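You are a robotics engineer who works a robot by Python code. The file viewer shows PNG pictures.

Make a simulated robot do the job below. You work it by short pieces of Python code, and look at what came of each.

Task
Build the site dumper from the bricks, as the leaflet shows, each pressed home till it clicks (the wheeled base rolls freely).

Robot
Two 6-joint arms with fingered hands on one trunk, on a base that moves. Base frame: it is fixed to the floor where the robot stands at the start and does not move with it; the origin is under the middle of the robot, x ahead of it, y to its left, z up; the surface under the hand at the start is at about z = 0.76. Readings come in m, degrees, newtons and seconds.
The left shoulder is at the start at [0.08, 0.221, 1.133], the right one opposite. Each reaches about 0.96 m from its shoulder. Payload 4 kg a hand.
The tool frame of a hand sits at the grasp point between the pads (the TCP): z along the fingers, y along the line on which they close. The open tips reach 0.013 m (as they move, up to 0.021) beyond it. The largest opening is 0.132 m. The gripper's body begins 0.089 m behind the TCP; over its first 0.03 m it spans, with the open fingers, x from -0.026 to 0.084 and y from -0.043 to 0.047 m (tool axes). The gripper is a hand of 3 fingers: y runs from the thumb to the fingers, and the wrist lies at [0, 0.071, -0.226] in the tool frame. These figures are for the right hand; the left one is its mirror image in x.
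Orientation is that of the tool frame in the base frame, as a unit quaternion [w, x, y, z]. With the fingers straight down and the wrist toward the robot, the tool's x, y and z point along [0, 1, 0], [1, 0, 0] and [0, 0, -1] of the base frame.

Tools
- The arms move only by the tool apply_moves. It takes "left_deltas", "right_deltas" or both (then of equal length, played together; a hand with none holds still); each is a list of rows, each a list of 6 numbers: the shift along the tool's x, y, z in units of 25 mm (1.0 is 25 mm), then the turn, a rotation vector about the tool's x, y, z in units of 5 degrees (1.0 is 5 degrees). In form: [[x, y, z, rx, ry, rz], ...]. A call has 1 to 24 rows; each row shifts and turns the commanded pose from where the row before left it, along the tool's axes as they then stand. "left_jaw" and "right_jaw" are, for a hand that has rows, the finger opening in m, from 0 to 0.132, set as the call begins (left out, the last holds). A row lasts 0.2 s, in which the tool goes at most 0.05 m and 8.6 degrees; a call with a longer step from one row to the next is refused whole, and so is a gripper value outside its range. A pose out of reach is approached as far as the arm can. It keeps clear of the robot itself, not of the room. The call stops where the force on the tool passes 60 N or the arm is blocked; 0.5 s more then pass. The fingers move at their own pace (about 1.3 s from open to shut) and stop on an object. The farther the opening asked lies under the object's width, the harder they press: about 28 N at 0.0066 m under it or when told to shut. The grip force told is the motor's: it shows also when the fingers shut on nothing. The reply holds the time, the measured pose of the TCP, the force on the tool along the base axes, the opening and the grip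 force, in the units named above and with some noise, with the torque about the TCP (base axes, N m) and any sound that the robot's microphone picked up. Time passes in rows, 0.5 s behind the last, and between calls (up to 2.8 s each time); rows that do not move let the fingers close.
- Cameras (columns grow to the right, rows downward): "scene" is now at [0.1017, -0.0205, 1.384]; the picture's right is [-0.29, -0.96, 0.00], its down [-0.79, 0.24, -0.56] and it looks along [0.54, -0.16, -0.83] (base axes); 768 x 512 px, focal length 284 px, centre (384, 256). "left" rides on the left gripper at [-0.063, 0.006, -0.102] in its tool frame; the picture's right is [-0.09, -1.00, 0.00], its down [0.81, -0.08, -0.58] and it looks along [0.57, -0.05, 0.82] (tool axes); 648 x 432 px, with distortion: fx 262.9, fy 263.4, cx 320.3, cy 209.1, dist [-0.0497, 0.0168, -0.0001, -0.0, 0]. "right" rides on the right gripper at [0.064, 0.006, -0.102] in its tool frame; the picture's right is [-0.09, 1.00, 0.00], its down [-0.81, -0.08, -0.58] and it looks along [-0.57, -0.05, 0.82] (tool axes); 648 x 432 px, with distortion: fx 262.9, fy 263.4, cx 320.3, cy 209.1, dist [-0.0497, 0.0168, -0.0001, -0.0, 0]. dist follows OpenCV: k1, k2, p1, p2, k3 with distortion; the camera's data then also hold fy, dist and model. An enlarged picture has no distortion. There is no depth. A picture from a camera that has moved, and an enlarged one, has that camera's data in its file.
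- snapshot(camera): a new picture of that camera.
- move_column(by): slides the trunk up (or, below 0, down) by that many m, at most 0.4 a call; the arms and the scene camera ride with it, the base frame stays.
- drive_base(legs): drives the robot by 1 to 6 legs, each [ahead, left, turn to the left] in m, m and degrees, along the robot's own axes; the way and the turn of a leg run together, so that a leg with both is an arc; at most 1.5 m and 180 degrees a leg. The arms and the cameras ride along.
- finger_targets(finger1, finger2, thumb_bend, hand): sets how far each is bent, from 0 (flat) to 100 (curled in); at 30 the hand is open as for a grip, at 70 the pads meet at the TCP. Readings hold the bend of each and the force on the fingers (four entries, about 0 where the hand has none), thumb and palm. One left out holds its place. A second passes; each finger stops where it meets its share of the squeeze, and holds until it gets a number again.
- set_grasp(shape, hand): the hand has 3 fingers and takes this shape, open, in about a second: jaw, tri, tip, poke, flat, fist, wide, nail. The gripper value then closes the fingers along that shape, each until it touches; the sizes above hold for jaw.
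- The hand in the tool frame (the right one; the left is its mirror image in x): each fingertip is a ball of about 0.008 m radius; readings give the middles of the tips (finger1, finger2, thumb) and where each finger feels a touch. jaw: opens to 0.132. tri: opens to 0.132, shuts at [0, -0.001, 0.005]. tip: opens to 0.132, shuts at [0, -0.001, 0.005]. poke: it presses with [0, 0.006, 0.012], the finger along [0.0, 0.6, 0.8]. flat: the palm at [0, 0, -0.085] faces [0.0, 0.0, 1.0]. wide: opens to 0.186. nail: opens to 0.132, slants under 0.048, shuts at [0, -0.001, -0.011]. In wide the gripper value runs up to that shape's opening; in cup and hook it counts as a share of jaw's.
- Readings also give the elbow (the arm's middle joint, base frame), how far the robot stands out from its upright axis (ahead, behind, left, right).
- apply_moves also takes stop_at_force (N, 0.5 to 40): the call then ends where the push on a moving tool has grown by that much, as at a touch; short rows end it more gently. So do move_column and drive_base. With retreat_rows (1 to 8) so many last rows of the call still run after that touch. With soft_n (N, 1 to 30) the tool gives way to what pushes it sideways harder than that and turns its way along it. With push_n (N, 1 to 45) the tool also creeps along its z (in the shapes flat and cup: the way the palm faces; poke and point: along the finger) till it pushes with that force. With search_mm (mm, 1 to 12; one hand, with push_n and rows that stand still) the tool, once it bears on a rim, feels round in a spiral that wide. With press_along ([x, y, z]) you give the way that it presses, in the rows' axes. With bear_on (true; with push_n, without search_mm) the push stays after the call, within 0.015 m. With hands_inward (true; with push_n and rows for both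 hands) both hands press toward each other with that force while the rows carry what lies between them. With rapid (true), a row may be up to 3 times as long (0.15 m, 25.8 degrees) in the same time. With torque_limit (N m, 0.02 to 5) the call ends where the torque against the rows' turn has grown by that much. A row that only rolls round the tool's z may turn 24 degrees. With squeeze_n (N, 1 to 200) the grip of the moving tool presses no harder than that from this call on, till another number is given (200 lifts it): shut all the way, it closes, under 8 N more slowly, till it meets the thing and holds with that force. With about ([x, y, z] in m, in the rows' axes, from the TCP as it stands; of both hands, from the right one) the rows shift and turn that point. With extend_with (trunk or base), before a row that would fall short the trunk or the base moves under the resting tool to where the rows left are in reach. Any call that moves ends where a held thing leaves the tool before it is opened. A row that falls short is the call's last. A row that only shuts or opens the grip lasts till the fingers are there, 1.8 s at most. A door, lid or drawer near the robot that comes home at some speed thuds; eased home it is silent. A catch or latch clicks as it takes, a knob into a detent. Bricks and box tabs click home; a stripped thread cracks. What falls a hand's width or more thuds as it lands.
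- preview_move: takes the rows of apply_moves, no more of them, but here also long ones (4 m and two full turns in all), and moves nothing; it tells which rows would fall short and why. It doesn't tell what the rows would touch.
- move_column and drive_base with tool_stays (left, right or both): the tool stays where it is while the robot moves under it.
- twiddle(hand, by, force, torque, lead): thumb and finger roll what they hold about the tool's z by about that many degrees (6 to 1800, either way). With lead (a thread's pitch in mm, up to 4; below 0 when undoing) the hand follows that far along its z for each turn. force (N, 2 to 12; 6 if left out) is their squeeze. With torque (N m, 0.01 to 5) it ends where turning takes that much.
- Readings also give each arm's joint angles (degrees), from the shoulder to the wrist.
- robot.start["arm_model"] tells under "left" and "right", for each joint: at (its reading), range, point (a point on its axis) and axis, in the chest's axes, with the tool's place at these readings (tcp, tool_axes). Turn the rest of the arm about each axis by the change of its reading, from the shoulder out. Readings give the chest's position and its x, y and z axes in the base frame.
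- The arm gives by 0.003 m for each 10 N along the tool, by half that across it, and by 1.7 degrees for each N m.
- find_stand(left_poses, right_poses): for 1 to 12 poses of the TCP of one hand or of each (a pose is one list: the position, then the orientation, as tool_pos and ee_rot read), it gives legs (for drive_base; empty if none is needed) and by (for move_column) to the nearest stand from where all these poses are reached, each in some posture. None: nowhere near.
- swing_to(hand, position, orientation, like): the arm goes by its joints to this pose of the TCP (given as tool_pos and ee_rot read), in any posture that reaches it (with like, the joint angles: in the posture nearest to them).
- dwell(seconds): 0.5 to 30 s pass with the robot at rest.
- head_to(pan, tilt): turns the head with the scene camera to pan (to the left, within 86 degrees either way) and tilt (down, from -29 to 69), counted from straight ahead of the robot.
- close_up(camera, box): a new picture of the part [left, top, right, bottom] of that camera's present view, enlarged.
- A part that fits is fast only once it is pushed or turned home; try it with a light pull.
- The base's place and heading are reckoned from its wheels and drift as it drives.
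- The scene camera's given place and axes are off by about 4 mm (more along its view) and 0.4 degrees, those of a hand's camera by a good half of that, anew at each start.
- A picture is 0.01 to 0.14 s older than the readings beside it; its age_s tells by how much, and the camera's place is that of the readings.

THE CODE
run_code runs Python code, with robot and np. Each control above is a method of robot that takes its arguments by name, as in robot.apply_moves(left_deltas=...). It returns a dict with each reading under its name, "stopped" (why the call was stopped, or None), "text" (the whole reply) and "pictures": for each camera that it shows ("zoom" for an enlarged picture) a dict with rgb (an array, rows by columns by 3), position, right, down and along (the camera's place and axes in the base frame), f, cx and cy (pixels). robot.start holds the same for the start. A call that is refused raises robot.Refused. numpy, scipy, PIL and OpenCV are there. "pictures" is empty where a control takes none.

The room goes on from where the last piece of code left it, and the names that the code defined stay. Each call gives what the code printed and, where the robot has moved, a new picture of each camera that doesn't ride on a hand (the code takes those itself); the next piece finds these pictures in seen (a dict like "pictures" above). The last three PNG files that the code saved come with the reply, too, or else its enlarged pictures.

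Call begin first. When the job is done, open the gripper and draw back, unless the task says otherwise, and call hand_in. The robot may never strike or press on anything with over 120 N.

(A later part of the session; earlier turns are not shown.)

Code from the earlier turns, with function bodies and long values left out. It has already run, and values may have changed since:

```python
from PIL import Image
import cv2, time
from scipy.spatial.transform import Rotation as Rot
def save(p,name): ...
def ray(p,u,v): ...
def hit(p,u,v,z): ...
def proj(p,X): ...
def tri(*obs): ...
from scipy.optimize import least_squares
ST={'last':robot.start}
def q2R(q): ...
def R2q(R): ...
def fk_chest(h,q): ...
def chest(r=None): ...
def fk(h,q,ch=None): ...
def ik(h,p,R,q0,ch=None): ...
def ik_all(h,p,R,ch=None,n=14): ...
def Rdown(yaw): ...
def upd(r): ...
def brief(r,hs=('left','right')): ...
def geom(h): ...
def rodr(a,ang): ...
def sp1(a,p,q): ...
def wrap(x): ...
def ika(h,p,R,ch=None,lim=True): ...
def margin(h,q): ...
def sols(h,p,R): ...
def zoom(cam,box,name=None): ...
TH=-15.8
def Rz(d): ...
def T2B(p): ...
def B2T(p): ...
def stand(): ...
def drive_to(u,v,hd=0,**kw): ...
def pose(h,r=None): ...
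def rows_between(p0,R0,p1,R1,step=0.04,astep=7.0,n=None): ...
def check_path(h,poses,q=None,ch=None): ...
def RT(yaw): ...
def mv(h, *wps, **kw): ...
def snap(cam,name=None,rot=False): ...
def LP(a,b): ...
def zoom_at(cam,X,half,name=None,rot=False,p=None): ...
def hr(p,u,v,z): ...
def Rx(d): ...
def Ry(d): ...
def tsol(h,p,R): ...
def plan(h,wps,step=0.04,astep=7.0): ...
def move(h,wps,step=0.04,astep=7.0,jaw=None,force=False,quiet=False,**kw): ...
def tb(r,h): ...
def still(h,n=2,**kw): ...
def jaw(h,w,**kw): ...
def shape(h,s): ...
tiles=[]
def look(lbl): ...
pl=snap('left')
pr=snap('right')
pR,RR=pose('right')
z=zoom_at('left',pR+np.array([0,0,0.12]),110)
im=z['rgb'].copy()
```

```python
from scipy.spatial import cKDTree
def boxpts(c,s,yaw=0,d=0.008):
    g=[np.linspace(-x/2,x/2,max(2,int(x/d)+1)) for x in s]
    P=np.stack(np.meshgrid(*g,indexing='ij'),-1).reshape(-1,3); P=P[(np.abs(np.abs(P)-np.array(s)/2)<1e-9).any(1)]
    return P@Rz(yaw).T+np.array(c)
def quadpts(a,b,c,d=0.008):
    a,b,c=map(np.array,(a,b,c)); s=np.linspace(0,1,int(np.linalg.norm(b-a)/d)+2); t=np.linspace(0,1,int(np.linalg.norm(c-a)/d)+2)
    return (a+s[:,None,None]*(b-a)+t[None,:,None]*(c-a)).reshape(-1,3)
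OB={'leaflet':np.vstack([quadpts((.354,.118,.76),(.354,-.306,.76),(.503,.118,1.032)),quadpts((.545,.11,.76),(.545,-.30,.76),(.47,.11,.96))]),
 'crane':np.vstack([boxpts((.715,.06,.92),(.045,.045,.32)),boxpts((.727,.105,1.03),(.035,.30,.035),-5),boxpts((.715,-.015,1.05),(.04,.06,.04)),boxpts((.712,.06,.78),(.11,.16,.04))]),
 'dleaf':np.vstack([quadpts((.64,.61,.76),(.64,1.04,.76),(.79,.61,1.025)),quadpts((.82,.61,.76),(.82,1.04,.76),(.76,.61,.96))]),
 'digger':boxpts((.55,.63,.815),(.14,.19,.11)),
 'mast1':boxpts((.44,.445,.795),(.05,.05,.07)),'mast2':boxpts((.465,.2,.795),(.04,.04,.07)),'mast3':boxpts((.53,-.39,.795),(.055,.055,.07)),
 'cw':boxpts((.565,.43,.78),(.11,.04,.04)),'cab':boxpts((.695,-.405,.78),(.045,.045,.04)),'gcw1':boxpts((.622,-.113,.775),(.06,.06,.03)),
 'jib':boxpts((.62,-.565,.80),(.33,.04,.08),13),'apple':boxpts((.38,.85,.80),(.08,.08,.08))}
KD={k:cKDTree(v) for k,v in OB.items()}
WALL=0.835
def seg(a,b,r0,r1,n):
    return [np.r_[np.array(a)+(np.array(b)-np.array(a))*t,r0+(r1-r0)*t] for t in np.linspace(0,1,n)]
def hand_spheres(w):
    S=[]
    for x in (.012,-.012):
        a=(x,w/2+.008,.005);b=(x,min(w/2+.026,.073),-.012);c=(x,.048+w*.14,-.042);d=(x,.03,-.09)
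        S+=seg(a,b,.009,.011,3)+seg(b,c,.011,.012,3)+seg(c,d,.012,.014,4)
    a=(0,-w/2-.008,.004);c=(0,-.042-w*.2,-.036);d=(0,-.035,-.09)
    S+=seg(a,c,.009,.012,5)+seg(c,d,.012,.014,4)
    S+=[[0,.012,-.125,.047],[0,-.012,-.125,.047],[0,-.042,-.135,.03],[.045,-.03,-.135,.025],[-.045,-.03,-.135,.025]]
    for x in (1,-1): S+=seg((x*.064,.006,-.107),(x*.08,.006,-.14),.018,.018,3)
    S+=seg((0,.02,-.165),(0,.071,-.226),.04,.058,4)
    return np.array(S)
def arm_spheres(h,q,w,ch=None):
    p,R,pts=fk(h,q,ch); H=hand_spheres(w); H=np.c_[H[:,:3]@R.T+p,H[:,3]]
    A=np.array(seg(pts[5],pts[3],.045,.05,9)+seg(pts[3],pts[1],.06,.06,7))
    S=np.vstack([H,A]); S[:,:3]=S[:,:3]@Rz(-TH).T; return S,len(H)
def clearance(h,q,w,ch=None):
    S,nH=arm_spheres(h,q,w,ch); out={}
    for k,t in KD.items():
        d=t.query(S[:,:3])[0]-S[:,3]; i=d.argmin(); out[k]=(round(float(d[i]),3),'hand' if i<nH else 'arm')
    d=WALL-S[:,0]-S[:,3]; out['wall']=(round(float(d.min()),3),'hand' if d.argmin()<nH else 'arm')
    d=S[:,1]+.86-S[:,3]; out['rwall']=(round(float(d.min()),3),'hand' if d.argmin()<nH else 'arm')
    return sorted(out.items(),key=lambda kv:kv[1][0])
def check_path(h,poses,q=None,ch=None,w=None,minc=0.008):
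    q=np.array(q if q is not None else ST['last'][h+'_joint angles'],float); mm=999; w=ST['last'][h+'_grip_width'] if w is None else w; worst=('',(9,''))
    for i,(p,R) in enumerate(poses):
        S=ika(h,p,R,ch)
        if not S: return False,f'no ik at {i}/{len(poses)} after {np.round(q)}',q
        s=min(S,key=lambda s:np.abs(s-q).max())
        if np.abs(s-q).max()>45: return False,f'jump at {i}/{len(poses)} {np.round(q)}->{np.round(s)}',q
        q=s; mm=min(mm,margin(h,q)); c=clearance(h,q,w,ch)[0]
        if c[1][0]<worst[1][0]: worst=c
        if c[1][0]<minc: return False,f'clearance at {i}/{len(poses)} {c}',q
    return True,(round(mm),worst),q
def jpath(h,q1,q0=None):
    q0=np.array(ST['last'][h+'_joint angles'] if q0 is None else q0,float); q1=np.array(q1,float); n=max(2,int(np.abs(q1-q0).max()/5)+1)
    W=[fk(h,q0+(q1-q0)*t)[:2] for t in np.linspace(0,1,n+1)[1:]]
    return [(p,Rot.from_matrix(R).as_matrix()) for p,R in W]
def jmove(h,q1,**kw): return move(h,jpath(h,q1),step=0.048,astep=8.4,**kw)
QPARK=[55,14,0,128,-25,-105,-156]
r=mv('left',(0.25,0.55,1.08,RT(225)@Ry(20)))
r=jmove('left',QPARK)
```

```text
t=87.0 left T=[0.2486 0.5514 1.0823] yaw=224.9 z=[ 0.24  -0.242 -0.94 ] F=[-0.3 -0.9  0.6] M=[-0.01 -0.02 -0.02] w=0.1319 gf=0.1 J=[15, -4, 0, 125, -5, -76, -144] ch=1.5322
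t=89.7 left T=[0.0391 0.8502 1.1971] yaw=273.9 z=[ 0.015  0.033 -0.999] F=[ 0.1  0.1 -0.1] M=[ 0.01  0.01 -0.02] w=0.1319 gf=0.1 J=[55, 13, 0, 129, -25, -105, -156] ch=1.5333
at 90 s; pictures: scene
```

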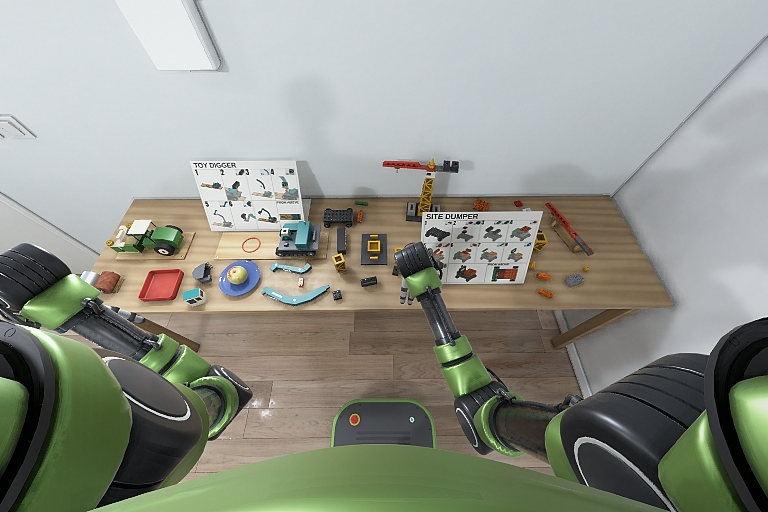

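```python
def chest_at(u,v,H=None,hd=0):
    H=H or ST['last']['chest position'][2]; return T2B([u,v,H]),Rz(TH+hd)
def drive_to(u,v,hd=0,minc=0.02,**kw):
    (u0,v0),h0=stand(); r=ST['last']
    for t in np.linspace(0,1,12)[1:]:
        ch=chest_at(u0+(u-u0)*t,v0+(v-v0)*t,hd=hd)
        for h in ('left','right'):
            c=clearance(h,r[h+'_joint angles'],r[h+'_grip_width'],ch)[0]
            if c[1][0]<minc: raise RuntimeError(f'drive clearance {h} {t:.2f} {c}')
    x,y,h=ST['last']['robot x, y, heading']; d=Rz(-h)@(T2B([u,v,0])-np.array([x,y,0])); turn=hd+TH-h
    legs=[]
    if abs(turn)>0.8:
        legs.append([0,0,float(turn)]); d=Rz(-turn)@d
    legs.append([float(d[0]),float(d[1]),0])
    r=upd(robot.drive_base(legs=legs,**kw)); print('stand',stand(),r['stopped']); return r
def column(H):
    r=upd(robot.move_column(by=float(H-ST['last']['chest position'][2]))); print('chest',r['chest position'][2],r['stopped']); return r
r=mv('right',(0.22,0.10,1.08,160))
r=drive_to(-0.25,0.43); r=drive_to(0.03,0.43); r=column(1.42)
r=upd(robot.head_to(pan=0,tilt=62))
tb(r,'right')
snap('right','a.png',rot=True)
zoom('scene',[330,190,530,400],'b.png')
```

```text
t=91.1 right T=[0.2215 0.1041 1.0825] yaw=160.0 z=[ 0.007  0.001 -1.   ] F=[ 0.6 -0.2 -0.3] M=[0.04 0.01 0.01] w=0.132 gf=0.1 J=[-17, -2, 0, 124, -23, -88, -150] ch=1.5333
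stand (array([-0.2506,  0.4225]), 0.40000000000000036) None
stand (array([0.0183, 0.4292]), -0.3999999999999986) None
chest 1.4191 None
t=99.6 right T=[0.4872 0.2861 0.9693] yaw=160.1 z=[ 0.004 -0.002 -1.   ] F=[-0.5 -0.5  0.1] M=[-0.02  0.03  0.02] w=0.132 gf=0.0 J=[-17, -2, 0, 124, -23, -88, -150] ch=1.4191
at 100 s; pictures: scene, a.png, b.png
```

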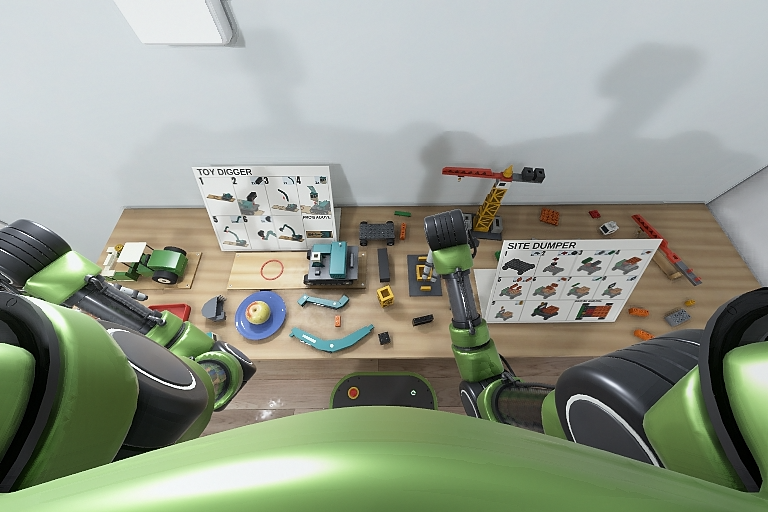

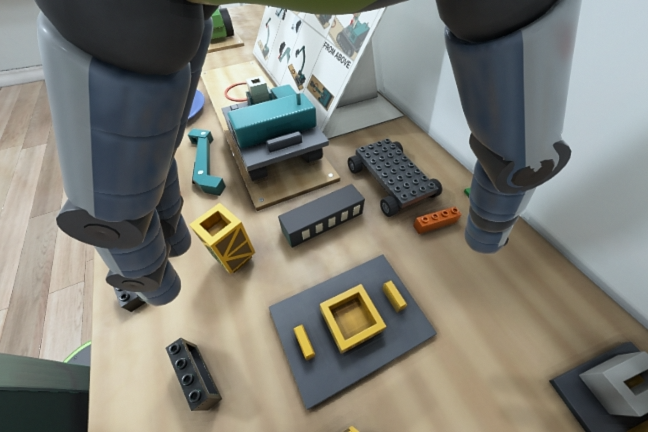

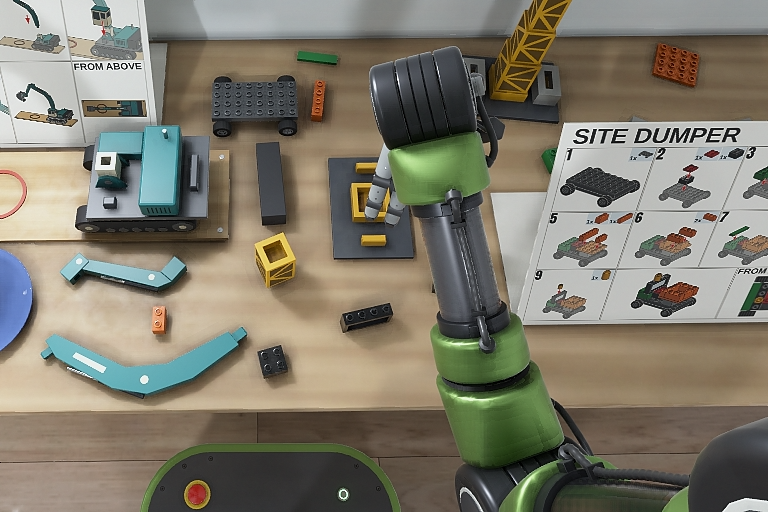

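```python
r=mv('right',(0.60,0.40,0.93,170),(0.68,0.43,0.87,178))
r=still('right',2)
pb1=zoom_at('right',T2B((0.685,0.455,0.785)),75,'a.png')
snap('right','b.png')
```

```text
t=101.8 right T=[0.6791 0.431  0.8698] yaw=178.2 z=[-0.003  0.002 -1.   ] F=[ 0.6 -0.3  0.4] M=[ 0.    0.03 -0.03] w=0.132 gf=0.1 J=[-23, 28, 0, 67, -18, -59, -150] ch=1.4191
at 102 s; pictures: scene, a.png, b.png
```

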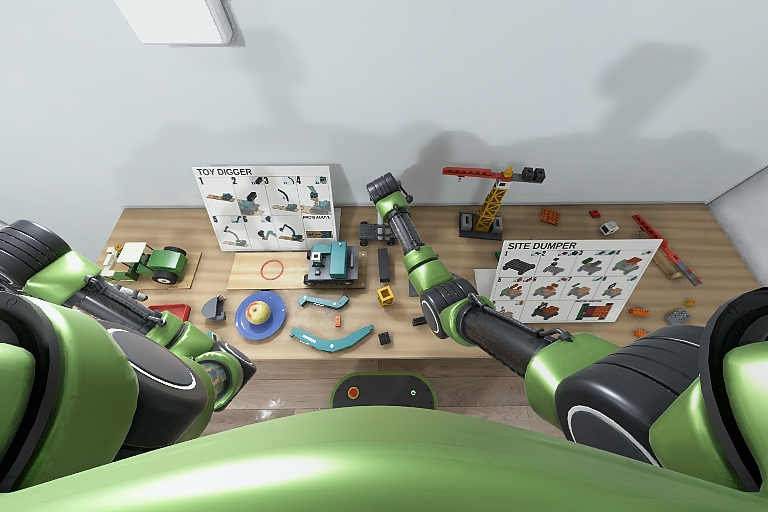

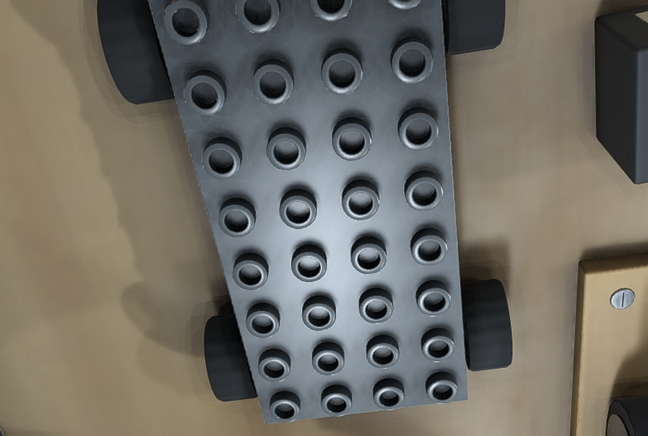

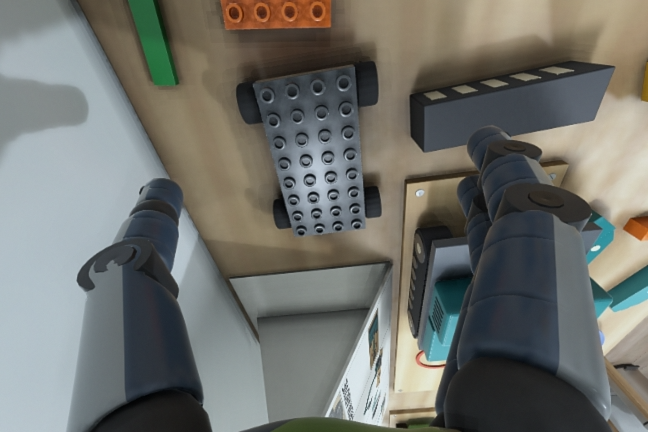

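```python
P=[];A=[]
for i in range(6):
    r=robot.snapshot(camera='right'); p=r['pictures']['right']; P.append(p['position']);A.append(p['along'])
print(r.keys()); print(np.array(P),np.array(A))
P=[];A=[];Q=[]
for i in range(6):
    r=upd(robot.dwell(seconds=0.5)); p=snap('right'); P.append(np.r_[p['position'],r['right_tool_pos']]);A.append(np.r_[p['along'],r['right_ee_rot']]); Q.append(np.r_[fk('right',r['right_joint angles'])[0],r['right_joint angles']])
print(np.array(P));print(np.array(A));print(np.array(Q))
```

```text
dict_keys(['stopped', 'text', 'taken', 'pictures'])
[[0.7451 0.1711 0.9698]
 [0.7451 0.1711 0.9698]
 [0.7451 0.1711 0.9698]
 [0.7451 0.1711 0.9698]
 [0.7451 0.1711 0.9698]
 [0.7451 0.1711 0.9698]] [[ 0.2233  0.5306 -0.8177]
 [ 0.2233  0.5306 -0.8177]
 [ 0.2233  0.5306 -0.8177]
 [ 0.2233  0.5306 -0.8177]
 [ 0.2233  0.5306 -0.8177]
 [ 0.2233  0.5306 -0.8177]]
[[0.7447 0.1711 0.9698 0.7709 0.2296 0.8695]
 [0.7448 0.1711 0.97   0.7709 0.2296 0.8696]
 [0.7448 0.1711 0.9699 0.7709 0.2296 0.8696]
 [0.7448 0.1711 0.9699 0.7709 0.2296 0.8696]
 [0.7448 0.1711 0.9699 0.7709 0.2296 0.8696]
 [0.7448 0.1711 0.9699 0.7709 0.2296 0.8696]]
[[ 0.2234  0.5306 -0.8177  0.     -0.59    0.807   0.001 ]
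 [ 0.2235  0.5306 -0.8176  0.     -0.59    0.807   0.001 ]
 [ 0.2235  0.5306 -0.8177  0.     -0.59    0.807   0.001 ]
 [ 0.2234  0.5306 -0.8177  0.     -0.59    0.807   0.001 ]
 [ 0.2235  0.5306 -0.8177  0.     -0.59    0.807   0.001 ]
 [ 0.2235  0.5306 -0.8177  0.     -0.59    0.807   0.001 ]]
[[   0.7689    0.2298    0.8697  -23.2      27.8       0.       66.9     -18.6     -58.8    -150.1   ]
 [   0.7699    0.2299    0.8707  -23.2      27.9       0.       66.9     -18.6     -58.8    -150.1   ]
 [   0.7699    0.2299    0.8707  -23.2      27.9       0.       66.9     -18.6     -58.8    -150.1   ]
 [   0.7699    0.2299    0.8707  -23.2      27.9       0.       66.9     -18.6     -58.8    -150.1   ]
 [   0.7699    0.2299    0.8707  -23.2      27.9       0.       66.9     -18.6     -58.8    -150.1   ]
 [   0.7699    0.2299    0.8707  -23.2      27.9       0.       66.9     -18.6     -58.8    -150.1   ]]
at 105 s; pictures: scene
```

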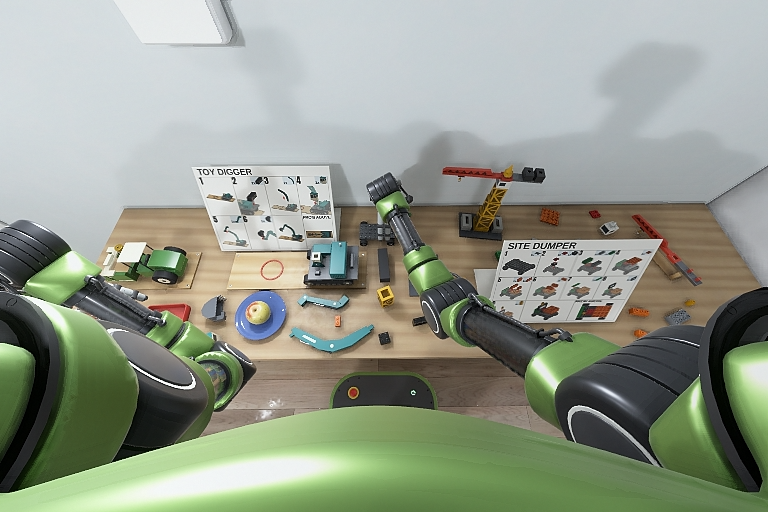

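```python
def zoom_pts(cam,X,pad=10,minh=36,p=None):
    p=p or snap(cam); H,W=p['rgb'].shape[:2]; uv=proj(p,X); lo=uv.min(0)-pad; hi=uv.max(0)+pad; c=(lo+hi)/2
    half=min(max((hi[0]-lo[0])/3,(hi[1]-lo[1])/2,minh if cam!='scene' else 42.7),H/2); hw=half*1.5
    u=min(max(c[0],hw),W-hw); v=min(max(c[1],half),H-half)
    z=zoom(cam,[u-hw,v-half,u+hw,v+half]); z['cam']=cam; return z
def TP(P): return np.array(P)@Rz(TH).T
bc=TP([[0.69+a,0.452+b,0.79] for a in (-.05,.05) for b in (-.07,.07)])
CAL=[];PAIR=[]
views=[(0.68,0.41,0.87,RT(178)),(0.68,0.45,0.86,RT(178)),(0.66,0.42,0.88,RT(150)),(0.66,0.44,0.87,RT(125)),(0.66,0.45,0.92,RT(130)@Ry(-12)),(0.68,0.44,0.92,RT(180)@Ry(-12)),(0.68,0.46,0.87,RT(175)@Ry(12)),(0.66,0.44,0.87,RT(170)@Rx(12))]
for w in views:
    try: r=mv('right',w,quiet=True)
    except RuntimeError as e: print(w[:3],e); continue
    r=upd(robot.dwell(seconds=0.5)); z=zoom_pts('right',bc); CAL.append(z); PAIR.append((pose('right'),z,r['right_joint angles']))
def camR(p): return np.stack([p['right'],p['down'],p['along']],1)
for (p,R),z,J in PAIR:
    pf,Rf,_=fk('right',J)
    print(R.T@(z['position']-p), np.degrees(Rot.from_matrix(R.T@camR(z)).as_rotvec()), '|',Rf.T@(z['position']-pf), np.degrees(Rot.from_matrix(Rf.T@camR(z)).as_rotvec()))
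def sheet(ims,name,cols=2,s=1.0):
    ims=[cv2.resize(np.ascontiguousarray(i),(int(648*s),int(432*s))) for i in ims]
    while len(ims)%cols: ims.append(np.zeros_like(ims[0]))
    Image.fromarray(np.vstack([np.hstack(ims[i:i+cols]) for i in range(0,len(ims),cols)])).save(name)
sheet([z['rgb'] for z in CAL],'a.png',3,0.7)
```

```text
[ 0.064   0.0066 -0.1009] [-26.557  -29.1846  91.9593] | [ 0.0648  0.0032 -0.1006] [-26.561  -29.0217  92.0289]
[ 0.0638  0.0074 -0.1019] [-26.5201 -29.3099  92.0386] | [ 0.0642  0.005  -0.1022] [-26.6402 -29.0778  91.9838]
[ 0.0641  0.0075 -0.1027] [-26.6257 -29.2385  92.0338] | [ 0.0631  0.0044 -0.102 ] [-26.5964 -29.1207  92.042 ]
[ 0.0649  0.0054 -0.1016] [-26.4887 -29.2016  92.1243] | [ 0.0625  0.0038 -0.101 ] [-26.3681 -28.9919  92.1809]
[ 0.0648  0.0082 -0.1024] [-26.5528 -29.2017  92.021 ] | [ 0.0637  0.0043 -0.1026] [-26.4632 -29.0072  91.9992]
[ 0.0652  0.0056 -0.1016] [-26.6775 -29.2113  91.9373] | [ 0.0655  0.004  -0.1006] [-26.699  -28.9382  92.0647]
[ 0.0632  0.0072 -0.1007] [-26.5847 -29.0161  92.1393] | [ 0.0639  0.0048 -0.1012] [-26.6442 -28.8042  92.0494]
[ 0.0632  0.0051 -0.1008] [-26.5464 -29.0961  92.0549] | [ 0.0647  0.0041 -0.1   ] [-26.6116 -28.983   92.124 ]
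at 120 s; pictures: scene, a.png
```

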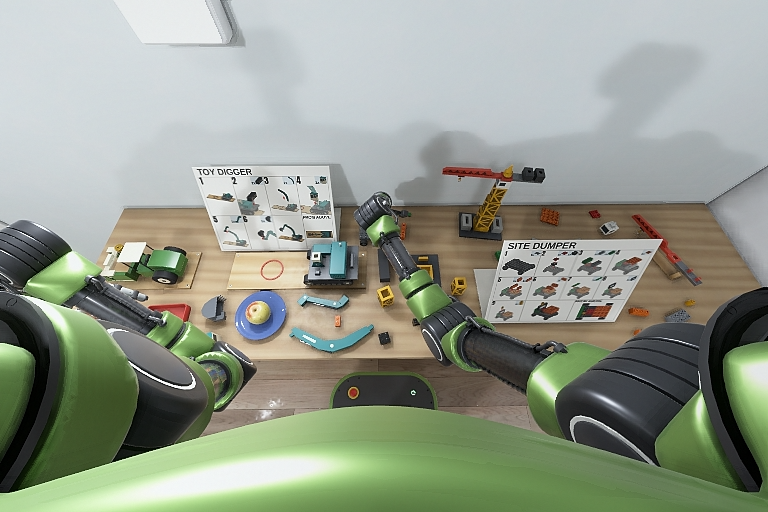

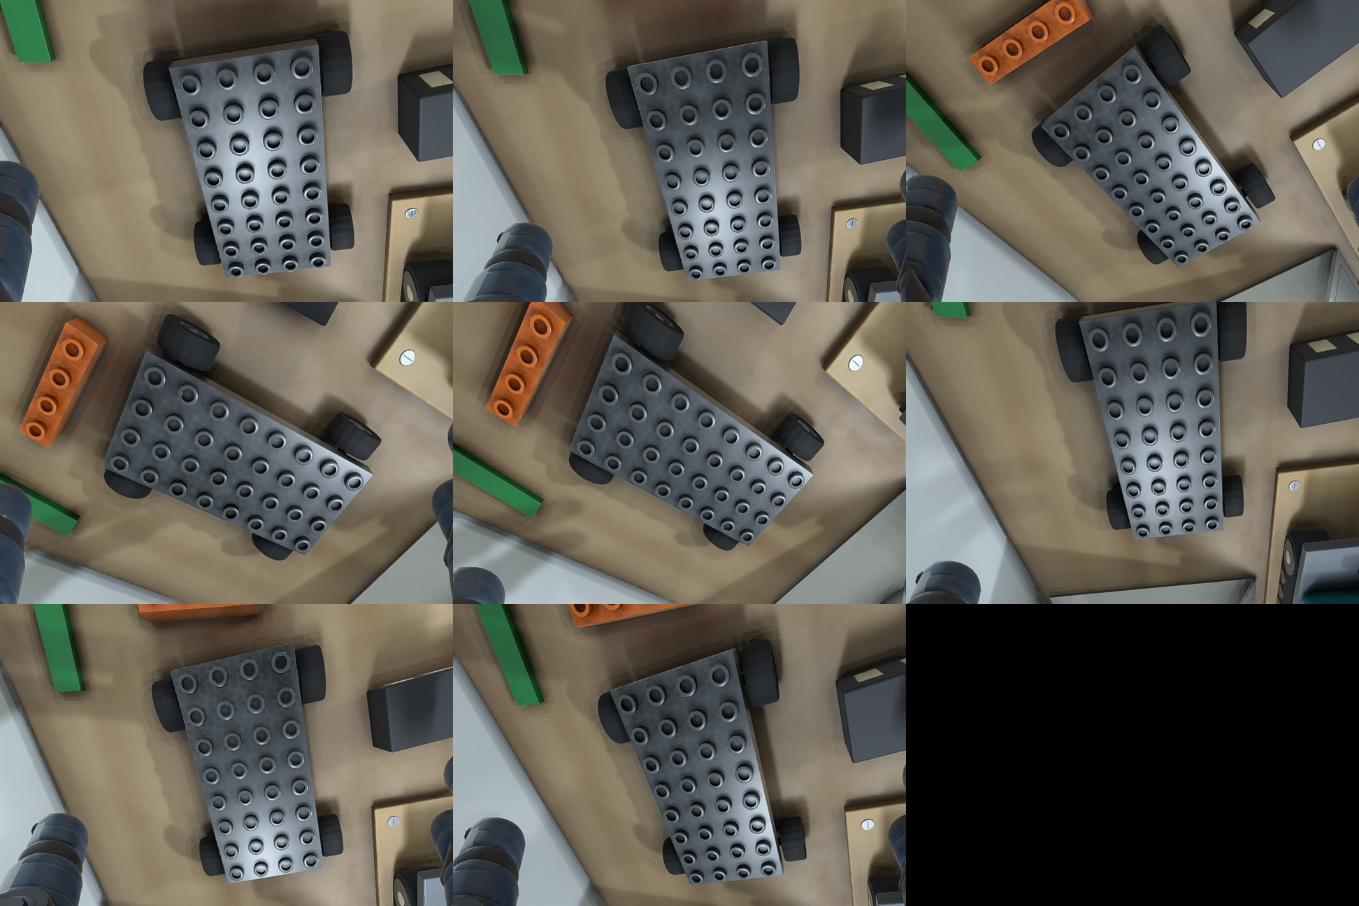

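```python
from scipy.ndimage import map_coordinates, gaussian_filter
c0=[(170,68),(318,44),(330,265),(226,277)]
c3=[(104,469-302),(147,352-302),(372,474-302),(304,555-302)]
c2=[(1042-906,126),(1136-906,46),(1261-906,222),(1180-906,266)]
C=[]
for a,b,c in zip(c0,c3,c2):
    X,res=tri((CAL[0],*(np.array(a)/.7)),(CAL[3],*(np.array(b)/.7)),(CAL[2],*(np.array(c)/.7))); C.append(B2T(X)); print(B2T(X),np.round(res,4))
C=np.array(C); print([np.linalg.norm(C[i]-C[(i+1)%4]) for i in range(4)],C.mean(0))
zz=zoom_pts('right',TP([[0.69,0.41,0.79]])); save(zz,'a.png')
save(CAL[3],'b.png')
```

```text
[0.7164 0.3927 0.7844] [0.0006 0.0003 0.0006]
[0.6504 0.3907 0.7832] [0.0011 0.0006 0.0011]
[0.6473 0.5246 0.78  ] [0.0006 0.0008 0.0009]
[0.7129 0.5253 0.7812] [0.001  0.0009 0.0015]
[np.float64(0.06609494765345139), np.float64(0.13395386403453866), np.float64(0.06559339536541686), np.float64(0.13264534327781222)] [0.6817 0.4583 0.7822]
at 120 s; pictures: a.png, b.png
```

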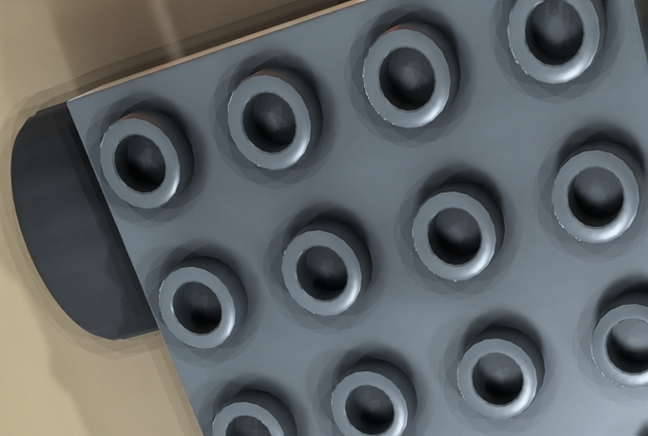

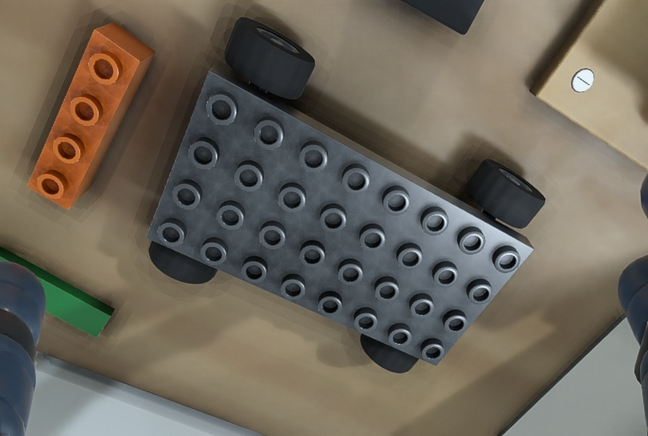

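```python
DIM=dict(P=0.016,gap=0.0002,ro=0.0047,ri=0.003,sh=0.0042,H=0.0192,h=0.0064)
CORR={'right':np.zeros(6),'left':np.zeros(6),'scene':np.zeros(6)}
def tcam(p,corr=None):
    c=CORR[p['cam']] if corr is None else corr
    R=camR(p); U,_,Vt=np.linalg.svd(R); R=U@Vt; o=np.array(p['position'])+R@c[:3]; R=R@Rot.from_rotvec(c[3:6]).as_matrix()
    return Rz(-TH)@o,Rz(-TH)@R
def tproj(p,X,corr=None):
    o,R=tcam(p,corr); c=(np.atleast_2d(X)-o)@R
    return np.stack([p['cx']+p['f']*c[:,0]/c[:,2],p['cy']+p['f']*c[:,1]/c[:,2]],1)
def thit(p,u,v,z):
    o,R=tcam(p); d=R@np.array([(u-p['cx'])/p['f'],(v-p['cy'])/p['f'],1]); return o+d*(z-o[2])/d[2]
def ttri(*obs):
    A=np.zeros((3,3));b=np.zeros(3);L=[]
    for p,u,v in obs:
        o,R=tcam(p); d=R@np.array([(u-p['cx'])/p['f'],(v-p['cy'])/p['f'],1]); d/=np.linalg.norm(d); M=np.eye(3)-np.outer(d,d);A+=M;b+=M@o;L.append((o,d))
    X=np.linalg.solve(A,b); return X,np.round([np.linalg.norm(np.cross(X-o,d)) for o,d in L],4)
def part(nx,ny,H,off=(0,0,0),studs=True,bottom=True,vert=True,round_=False,D=None,ds=0.0015):
    # origin: bottom centre. returns dict with edge samples and solids
    D=D or DIM; a=nx*D['P']/2-D['gap']/2; b=ny*D['P']/2-D['gap']/2; P=[];T=[];K=[]; off=np.array(off,float)
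    def line(p,q,k):
        p=np.array(p);q=np.array(q); n=max(3,int(round(np.linalg.norm(q-p)/ds/2))*2) if 'n' not in D else D['n']
        for t in (np.arange(n)+.5)/n: P.append(p+(q-p)*t);T.append((q-p)/np.linalg.norm(q-p));K.append(k)
    def ring(x,y,z,r,k,n=14):
        for t in np.arange(n)*2*np.pi/n: P.append((x+r*np.cos(t),y+r*np.sin(t),z));T.append((-np.sin(t),np.cos(t),0));K.append(k)
    cs=[(-a,-b),(a,-b),(a,b),(-a,b)]; cyl=[]; box=[]
    if round_:
        ring(0,0,H,a,0,36); ring(0,0,0,a,2,36); cyl.append((off[0],off[1],off[2],off[2]+H,a))
    else:
        for i in range(4):
            p,q=cs[i],cs[(i+1)%4]; line((*p,H),(*q,H),0)
            if vert: line((*p,0),(*p,H),1)
            if bottom: line((*p,0),(*q,0),2)
        box.append((off+[-a,-b,0],off+[a,b,H]))
    if studs:
        for i in range(nx):
            for j in range(ny):
                x=(i-(nx-1)/2)*D['P'];y=(j-(ny-1)/2)*D['P']; ring(x,y,H+D['sh'],D['ro'],3); ring(x,y,H+D['sh'],D['ri'],4,10); cyl.append((x+off[0],y+off[1],off[2]+H,off[2]+H+D['sh'],D['ro']))
    return dict(P=np.array(P,float)+off,T=np.array(T,float),K=np.array(K),box=box,cyl=cyl)
def merge(*ms):
    return dict(P=np.vstack([m['P'] for m in ms]),T=np.vstack([m['T'] for m in ms]),K=np.concatenate([m['K'] for m in ms]),box=sum([m['box'] for m in ms],[]),cyl=sum([m['cyl'] for m in ms],[]))
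def occluded(m,o,P,e=0.00015):
    # o,P in the model's frame
    d=P-o; occ=np.zeros(len(P),bool)
    with np.errstate(divide='ignore',invalid='ignore'):
        for lo,hi in m['box']:
            t1=(lo+e-o)/d;t2=(hi-e-o)/d; tn=np.minimum(t1,t2).max(1); tf=np.maximum(t1,t2).min(1); occ|=(tn<tf)&(tn<1)&(tf>0)
        for x,y,z0,z1,r in m['cyl']:
            ox=o[0]-x;oy=o[1]-y;A=d[:,0]**2+d[:,1]**2;B=ox*d[:,0]+oy*d[:,1];Cc=ox*ox+oy*oy-(r-e)**2; q=B*B-A*Cc; s=np.sqrt(np.maximum(q,0))
            a=(z0+e-o[2])/d[:,2];b=(z1-e-o[2])/d[:,2]; tn=np.maximum((-B-s)/A,np.minimum(a,b)); tf=np.minimum((-B+s)/A,np.maximum(a,b)); occ|=(q>0)&(tn<tf)&(tn<1)&(tf>0)
    return occ
def Xf(x):
    # x=(u,v,z,yaw deg,rx deg,ry deg)
    x=np.r_[x,np.zeros(6-len(x))]; return np.array(x[:3],float),Rot.from_rotvec(np.radians([x[4],x[5],0])).as_matrix()@Rz(x[3])
def visible(p,m,x,others=(),sph=None):
    t,R=Xf(x); o,_=tcam(p); W=m['P']@R.T+t; v=~occluded(m,R.T@(o-t),m['P'])
    for m2,x2 in others:
        t2,R2=Xf(x2); v&=~occluded(m2,R2.T@(o-t2),(W-t2)@R2,e=-0.0003)
    sph=p.get('sph') if sph is None else sph
    if sph is not None:
        d=W-o; L=np.linalg.norm(d,axis=1); d=d/L[:,None]
        for s in sph:
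            tt=d@(s[:3]-o); dd=np.linalg.norm(o+d*tt[:,None]-s[:3],axis=1); v&=~((dd<s[3])&(tt>0.01)&(tt<L+s[3]*0.3))
    uv=tproj(p,W); H,Wd=p['rgb'].shape[:2]; v&=(uv[:,0]>3)&(uv[:,0]<Wd-4)&(uv[:,1]>3)&(uv[:,1]<H-4)
    return v
def prep(p):
    if 'g' not in p:
        im=np.log(p['rgb'].astype(float)+18); p['g']=[gaussian_filter(im[:,:,c],0.9) for c in range(3)]
    return p['g']
def find_edges(p,m,x,s_mm,others=(),kinds=None):
    t,R=Xf(x); v=visible(p,m,x,others)
    if kinds is not None: v&=np.isin(m['K'],kinds)
    idx=np.where(v)[0]
    if len(idx)==0: return idx,np.zeros((0,2)),np.zeros((0,2)),np.zeros(0)
    W=m['P'][idx]@R.T+t; uv=tproj(p,W); tg=tproj(p,W+1e-4*m['T'][idx]@R.T)-uv; tg/=np.linalg.norm(tg,axis=1)[:,None]+1e-12; n=np.stack([-tg[:,1],tg[:,0]],1)
    o,Rc=tcam(p); ppm=p['f']/np.median((W-o)@Rc[:,2])/1000; s=max(2.5,s_mm*ppm); k=np.arange(-np.ceil(s)-1,np.ceil(s)+1.01,0.5); g=prep(p); prof=0
    for a in (-1.5,0,1.5):
        Q=uv[:,None,:]+k[None,:,None]*n[:,None,:]+a*tg[:,None,:]
        prof=prof+np.stack([map_coordinates(c,[Q[...,1],Q[...,0]],order=1,mode='nearest') for c in g],-1)/3
    G=np.linalg.norm(prof[:,2:]-prof[:,:-2],axis=-1); kk=k[1:-1]
    pk=np.zeros_like(G); pk[:,1:-1]=np.where((G[:,1:-1]>=G[:,:-2])&(G[:,1:-1]>=G[:,2:]),G[:,1:-1],0)
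    sc=np.sqrt(pk)*np.exp(-0.5*(kk/(s*0.7))**2); j=np.clip(sc.argmax(1),1,len(kk)-2); i=np.arange(len(j))
    a,b,c=G[i,j-1],G[i,j],G[i,j+1]; dk=np.clip(0.5*(a-c)/np.minimum(a-2*b+c,-1e-9),-1,1)*0.5
    w=np.clip((pk[i,j]-0.02)/0.08,0,1); ok=w>0
    return idx[ok],(uv+(kk[j]+dk)[:,None]*n)[ok],n[ok],w[ok]
def fit(pics,m,x0,free=(0,1,3),sched=(2.5,1.5,1,0.6,0.4),others=(),kinds=None,verbose=True,prior=None):
    x=np.r_[np.array(x0,float),np.zeros(6-len(x0))]; free=list(free); sc=np.array([1e-3,1e-3,1e-3,1,1,1]); xp=x.copy()
    for s in sched:
        E=[find_edges(p,m,x,s,others,kinds) for p in pics]; ppm=[p['f']/np.linalg.norm(tcam(p)[0]-x[:3])/1000 for p in pics]
        def f(d):
            y=x.copy(); y[free]+=d*sc[free]; t,R=Xf(y)
            out=[((tproj(p,m['P'][i]@R.T+t)-q)*n).sum(1)*w/max(k,3) for p,(i,q,n,w),k in zip(pics,E,ppm)]
            if prior is not None: out.append(((y-xp)/sc*np.array(prior))[free])
            return np.concatenate(out)
        so=least_squares(f,np.zeros(len(free)),loss='cauchy',f_scale=max(0.1,s*0.25),diff_step=None,x_scale=1.0); x[free]+=so.x*sc[free]
    if verbose: print('fit',np.round(x[:3],5),np.round(x[3:],2),'n',[len(e[0]) for e in E],'med mm %.3f'%np.median(np.abs(so.fun)))
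    return x
def overlay(p,items,s=1):
    im=cv2.resize(p['rgb'],None,fx=s,fy=s,interpolation=cv2.INTER_CUBIC).copy(); cols=[(0,255,0),(255,0,255),(0,255,255),(255,255,0)]
    for k,(m,x) in enumerate(items):
        t,R=Xf(x); v=visible(p,m,x,[it for j,it in enumerate(items) if j!=k]); uv=(tproj(p,m['P'][v]@R.T+t)+.5)*s-.5
        for a in uv: cv2.circle(im,(int(round(a[0]*16)),int(round(a[1]*16))),14,cols[k%4],-1,cv2.LINE_AA,4)
    return im
mb=part(8,4,0.0,bottom=False,vert=False)
# per-view 6-dof fits from PnP-like starts
XS=[]
for z in CAL:
    x=fit([z],mb,(0.6817,0.4583,0.786,91),free=(0,1,3),sched=(4,3,2),verbose=False)
    XS.append(fit([z],mb,x,free=range(6),sched=(2.5,2,1.5,1,0.6,0.4)))
sheet([overlay(z,[(mb,x)]) for z,x in zip(CAL,XS)],'a.png',3,0.8)
```

```text
fit [0.6823 0.4522 0.791 ] [91.49 -1.05 -0.53] n [992] med mm 0.214
fit [0.6809 0.4543 0.7924] [91.51 -2.34 -0.36] n [1007] med mm 0.185
fit [0.6804 0.4557 0.7868] [91.58  1.91 -0.9 ] n [1015] med mm 0.218
fit [0.6789 0.455  0.7904] [90.95 -1.86 -0.46] n [1008] med mm 0.157
fit [0.6765 0.4539 0.7921] [91.35 -0.46  0.36] n [1022] med mm 0.090
fit [0.6827 0.4529 0.7901] [91.36 -2.4  -0.56] n [993] med mm 0.189
fit [0.6806 0.4542 0.7923] [91.46 -2.61 -0.21] n [1005] med mm 0.152
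fit [0.6818 0.4538 0.7898] [91.12 -1.14 -1.23] n [1007] med mm 0.176
at 120 s; pictures: a.png
```

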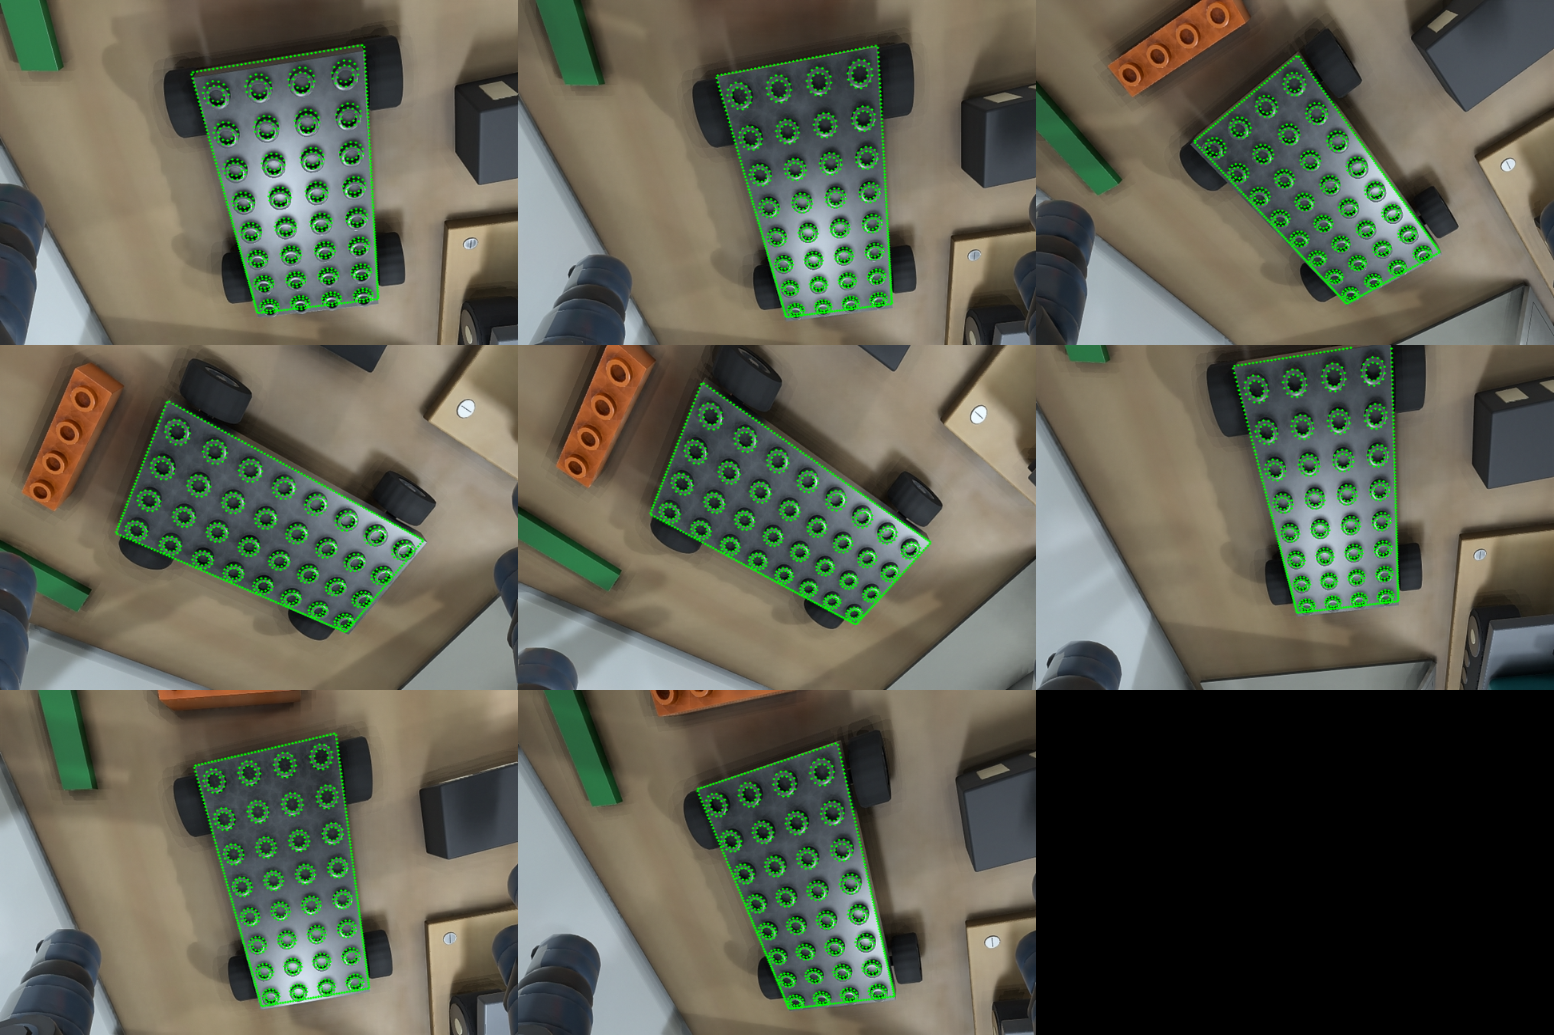

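```python
def score(pics,m,x,others=(),kinds=None,vis=None):
    t,R=Xf(x); tot=0;N=0
    for k,p in enumerate(pics):
        v=visible(p,m,x,others) if vis is None else vis[k]
        if kinds is not None: v=v&np.isin(m['K'],kinds)
        if not v.any(): continue
        W=m['P'][v]@R.T+t; uv=tproj(p,W); tg=tproj(p,W+1e-4*m['T'][v]@R.T)-uv; tg/=np.linalg.norm(tg,axis=1)[:,None]+1e-12; n=np.stack([-tg[:,1],tg[:,0]],1); g=prep(p)
        a=uv+n*.7;b=uv-n*.7
        G=np.linalg.norm([map_coordinates(c,[a[:,1],a[:,0]],order=1,mode='nearest')-map_coordinates(c,[b[:,1],b[:,0]],order=1,mode='nearest') for c in g],axis=0)
        tot+=np.sqrt(np.minimum(G,0.5)).sum(); N+=v.sum()
    return tot/max(N,1)
def mfit(pics,m,x0,free=(0,1,3),n=12,sig=(1.5,1.5,1.5,2,1,1),sched=(1.5,1,0.6,0.4),seed=0,others=(),kinds=None,verbose=True,prior=None):
    rs=np.random.RandomState(seed); x0=np.r_[np.array(x0,float),np.zeros(6-len(x0))]; best=None; sc=np.array([1e-3,1e-3,1e-3,1,1,1]); free=list(free)
    for k in range(n):
        x=(x0 if (best is None or k<n*0.6) else best[1]).copy()
        if k: x[free]+=(rs.randn(6)*np.array(sig)*sc*(1 if k<n*0.6 else 0.4))[free]
        try: x=fit(pics,m,x,free,sched,others,kinds,False,prior)
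        except Exception as e: continue
        s=score(pics,m,x,others,kinds)
        if best is None or s>best[0]: best=(s,x)
    if verbose: print('mfit',np.round(best[1][:3],5),np.round(best[1][3:],2),'score %.3f'%best[0])
    return best[1]
t0=time.time()
for sh in (0.003,0.0034,0.0038,0.0042,0.0046):
    D=dict(DIM,sh=sh,ro=0.0048); m=part(8,4,0.0,bottom=False,vert=False,D=D); print(sh)
    for i in (3,4,6): mfit([CAL[i]],m,XS[i],free=range(6),n=5,sig=(.7,.7,1,.3,1,1))
print(time.time()-t0)
```

```text
0.003
mfit [0.678  0.4551 0.7934] [91.22 -0.86  0.91] score 0.546
mfit [0.6762 0.4539 0.7934] [91.29 -0.84  1.1 ] score 0.554
mfit [0.6806 0.4544 0.7946] [91.47 -0.47  0.37] score 0.545
0.0034
mfit [0.678  0.4551 0.7931] [91.23 -0.67  0.84] score 0.555
mfit [0.6763 0.4539 0.793 ] [91.3  -0.71  0.97] score 0.562
mfit [0.6806 0.4544 0.7943] [91.46 -0.59  0.12] score 0.548
0.0038
mfit [0.6781 0.4551 0.7927] [91.25 -0.58  0.61] score 0.560
mfit [0.6764 0.4539 0.7925] [91.31 -0.65  0.72] score 0.566
mfit [0.6806 0.4544 0.7941] [91.46 -0.61 -0.01] score 0.550
0.0042
mfit [0.6782 0.455  0.7925] [91.28 -0.48  0.41] score 0.561
mfit [0.6765 0.4539 0.7922] [91.33 -0.55  0.48] score 0.566
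mfit [0.6806 0.4543 0.7938] [91.45 -0.55 -0.14] score 0.551
0.0046
mfit [0.6783 0.455  0.7921] [91.34 -0.22  0.24] score 0.559
mfit [0.6766 0.4539 0.7919] [91.39 -0.33  0.27] score 0.563
mfit [0.6806 0.4543 0.7937] [91.46 -0.47 -0.26] score 0.550
17.056957721710205
at 120 s; pictures: none, as the robot has not moved
```

```python
DIM.update(sh=0.004,ro=0.0048,ri=0.003)
mb=part(8,4,0.0,bottom=False,vert=False)
XS=[mfit([z],mb,(x[0],x[1],0.793,91.35),free=range(6),n=14,sig=(1,1,1.5,.3,.6,.6)) for z,x in zip(CAL,XS)]
def handeye(pics,XS,cam,scale=True):
    Pm=np.array([[a,b,0.004] for a in (-.056,0,.056) for b in (-.024,0,.024)])
    obs=[tproj(p,Pm@Xf(x)[1].T+Xf(x)[0]) for p,x in zip(pics,XS)]
    def f(y):
        t,R=Xf(y[:6]*np.array([1e-3,1e-3,1e-3,1,1,1])); c=np.r_[y[6:9]*1e-3,np.radians(y[9:12])]
        return np.r_[np.concatenate([(tproj(p,(Pm*(1+y[12]/100))@R.T+t,c)-o).ravel() for p,o in zip(pics,obs)]),y[6:9]*0.2,y[9:12]*2,y[12]*(0.1 if scale else 100),y[4:6]*5]
    x=np.mean(XS,0); y0=np.r_[x[:3]*1e3,x[3],0,0,np.zeros(7)]; s=least_squares(f,y0,loss='soft_l1')
    print('pose',s.x[:6],'corr mm/deg',s.x[6:12],'scale %',s.x[12]); n=len(pics); print('rms px per view',np.sqrt((s.fun[:18*n].reshape(n,18)**2).mean(1)))
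    return s.x
y=handeye(CAL,XS,'right'); y2=handeye(CAL,XS,'right',False)
```

```text
mfit [0.6823 0.4522 0.7913] [91.49 -0.55 -0.34] score 0.570
mfit [0.681  0.4544 0.7925] [91.51 -2.17 -0.13] score 0.546
mfit [0.6795 0.4549 0.7925] [91.41 -0.14  0.02] score 0.545
mfit [0.6781 0.4551 0.7926] [91.26 -0.53  0.49] score 0.561
mfit [0.6764 0.4539 0.7924] [91.32 -0.6   0.61] score 0.566
mfit [0.6827 0.4518 0.7906] [91.4  -0.91 -0.49] score 0.570
mfit [0.6806 0.4543 0.794 ] [91.45 -0.58 -0.07] score 0.550
mfit [0.6811 0.4535 0.7924] [91.31 -0.3   0.73] score 0.554
pose [682.2165 458.5663 790.323   92.1956   0.7113  -0.0219] corr mm/deg [-3.757  -3.5531  1.6476 -2.0035  1.2062 -0.1763] scale % 1.054879892570112
rms px per view [2.3747 1.389  2.9591 1.2155 0.4386 1.3669 1.7606 1.1252]
pose [682.108  458.5677 790.6117  92.1971   0.6394  -0.0171] corr mm/deg [-3.452  -2.7573  3.424  -1.7117  1.1659 -0.1926] scale % 0.0003804762030830689
rms px per view [3.0453 1.5513 2.552  1.1884 0.4912 1.2349 1.8389 0.9908]
at 120 s; pictures: none, as the robot has not moved
```

```python
def handeye(pics,XS,wt=2.2,wr=18,ws=0.01,wf=1000,usetool=None):
    Pm=np.array([[a,b,0.004] for a in (-.056,0,.056) for b in (-.024,0,.024)])
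    obs=[tproj(p,Pm@Xf(x)[1].T+Xf(x)[0]) for p,x in zip(pics,XS)]
    def f(y):
        t,R=Xf(y[:6]*np.array([1e-3,1e-3,1e-3,1,1,1])); c=np.r_[y[6:9]*1e-3,np.radians(y[9:12])]
        return np.r_[np.concatenate([(tproj(dict(p,f=p['f']*(1+y[13]/100)),(Pm*(1+y[12]/100))@R.T+t,c)-o).ravel() for p,o in zip(pics,obs)]),y[6:9]*wt,y[9:12]*wr,y[12]*ws,y[13]*wf,y[4:6]*30]
    x=np.mean(XS,0); y0=np.r_[x[:3]*1e3,x[3],0,0,np.zeros(8)]; s=least_squares(f,y0,method='lm')
    print('pose',s.x[:6],'corr mm/deg',s.x[6:12],'scale %',s.x[12],'f %',s.x[13]); n=len(pics); print(' rms px per view',np.sqrt((s.fun[:18*n].reshape(n,18)**2).mean(1)))
    return s.x
y=handeye(CAL,XS); y=handeye(CAL,XS,wf=0.1); y=handeye(CAL,XS,wf=0.1,ws=100);y=handeye(CAL,XS,ws=100)
print([(z['f'],z['cx'],z['cy'],z['rgb'].shape) for z in CAL])
save(dict(rgb=overlay(CAL[0],[(mb,XS[0])],2)),'a.png')
```

```text
pose [682.1234 458.0971 787.609   91.4874  -0.0049   0.0004] corr mm/deg [-0.0016  0.6825  3.5346 -0.3643  0.0943  0.0254] scale % 1.335624612387159 f % 4.7762596117436014e-05
 rms px per view [1.8758 2.6078 2.5021 0.856  1.7329 2.194  1.921  1.9052]
pose [682.4003 457.9525 787.4176  91.4387  -0.0126  -0.0002] corr mm/deg [-0.2201  0.6794 -0.2545 -0.209   0.0851  0.0294] scale % 0.43148213629642973 f % 3.3199468209207614
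 rms px per view [2.4799 2.5271 2.1215 0.8453 0.9917 1.3963 2.068  1.9283]
pose [682.3676 457.9167 787.7938  91.44    -0.0079  -0.0005] corr mm/deg [-0.2051  0.7692 -0.1235 -0.1961  0.084   0.0289] scale % 0.0008499561021051024 f % 3.4842640566488643
 rms px per view [2.7052 2.533  2.0104 0.8432 0.9671 1.3924 2.0706 1.821 ]
pose [681.9701 457.9979 788.9035  91.499    0.0118  -0.0008] corr mm/deg [ 0.0833  0.9708  4.6101 -0.3465  0.092   0.0233] scale % 0.002835142856767169 f % 5.520554766417314e-05
 rms px per view [2.5808 2.6414 2.2106 0.8294 1.6133 2.0551 1.9693 1.5361]
[(581.2, 363.0, 301.8, (436, 648, 3)), (453.7, 381.8, 376.3, (436, 648, 3)), (529.3, 352.9, 316.5, (436, 648, 3)), (543.6, 332.5, 325.8, (436, 648, 3)), (542.2, 360.5, 447.7, (436, 648, 3)), (528.9, 385.6, 437.3, (436, 648, 3)), (464.4, 371.5, 357.9, (436, 648, 3)), (493.5, 363.3, 367.4, (436, 648, 3))]
at 120 s; pictures: a.png
```

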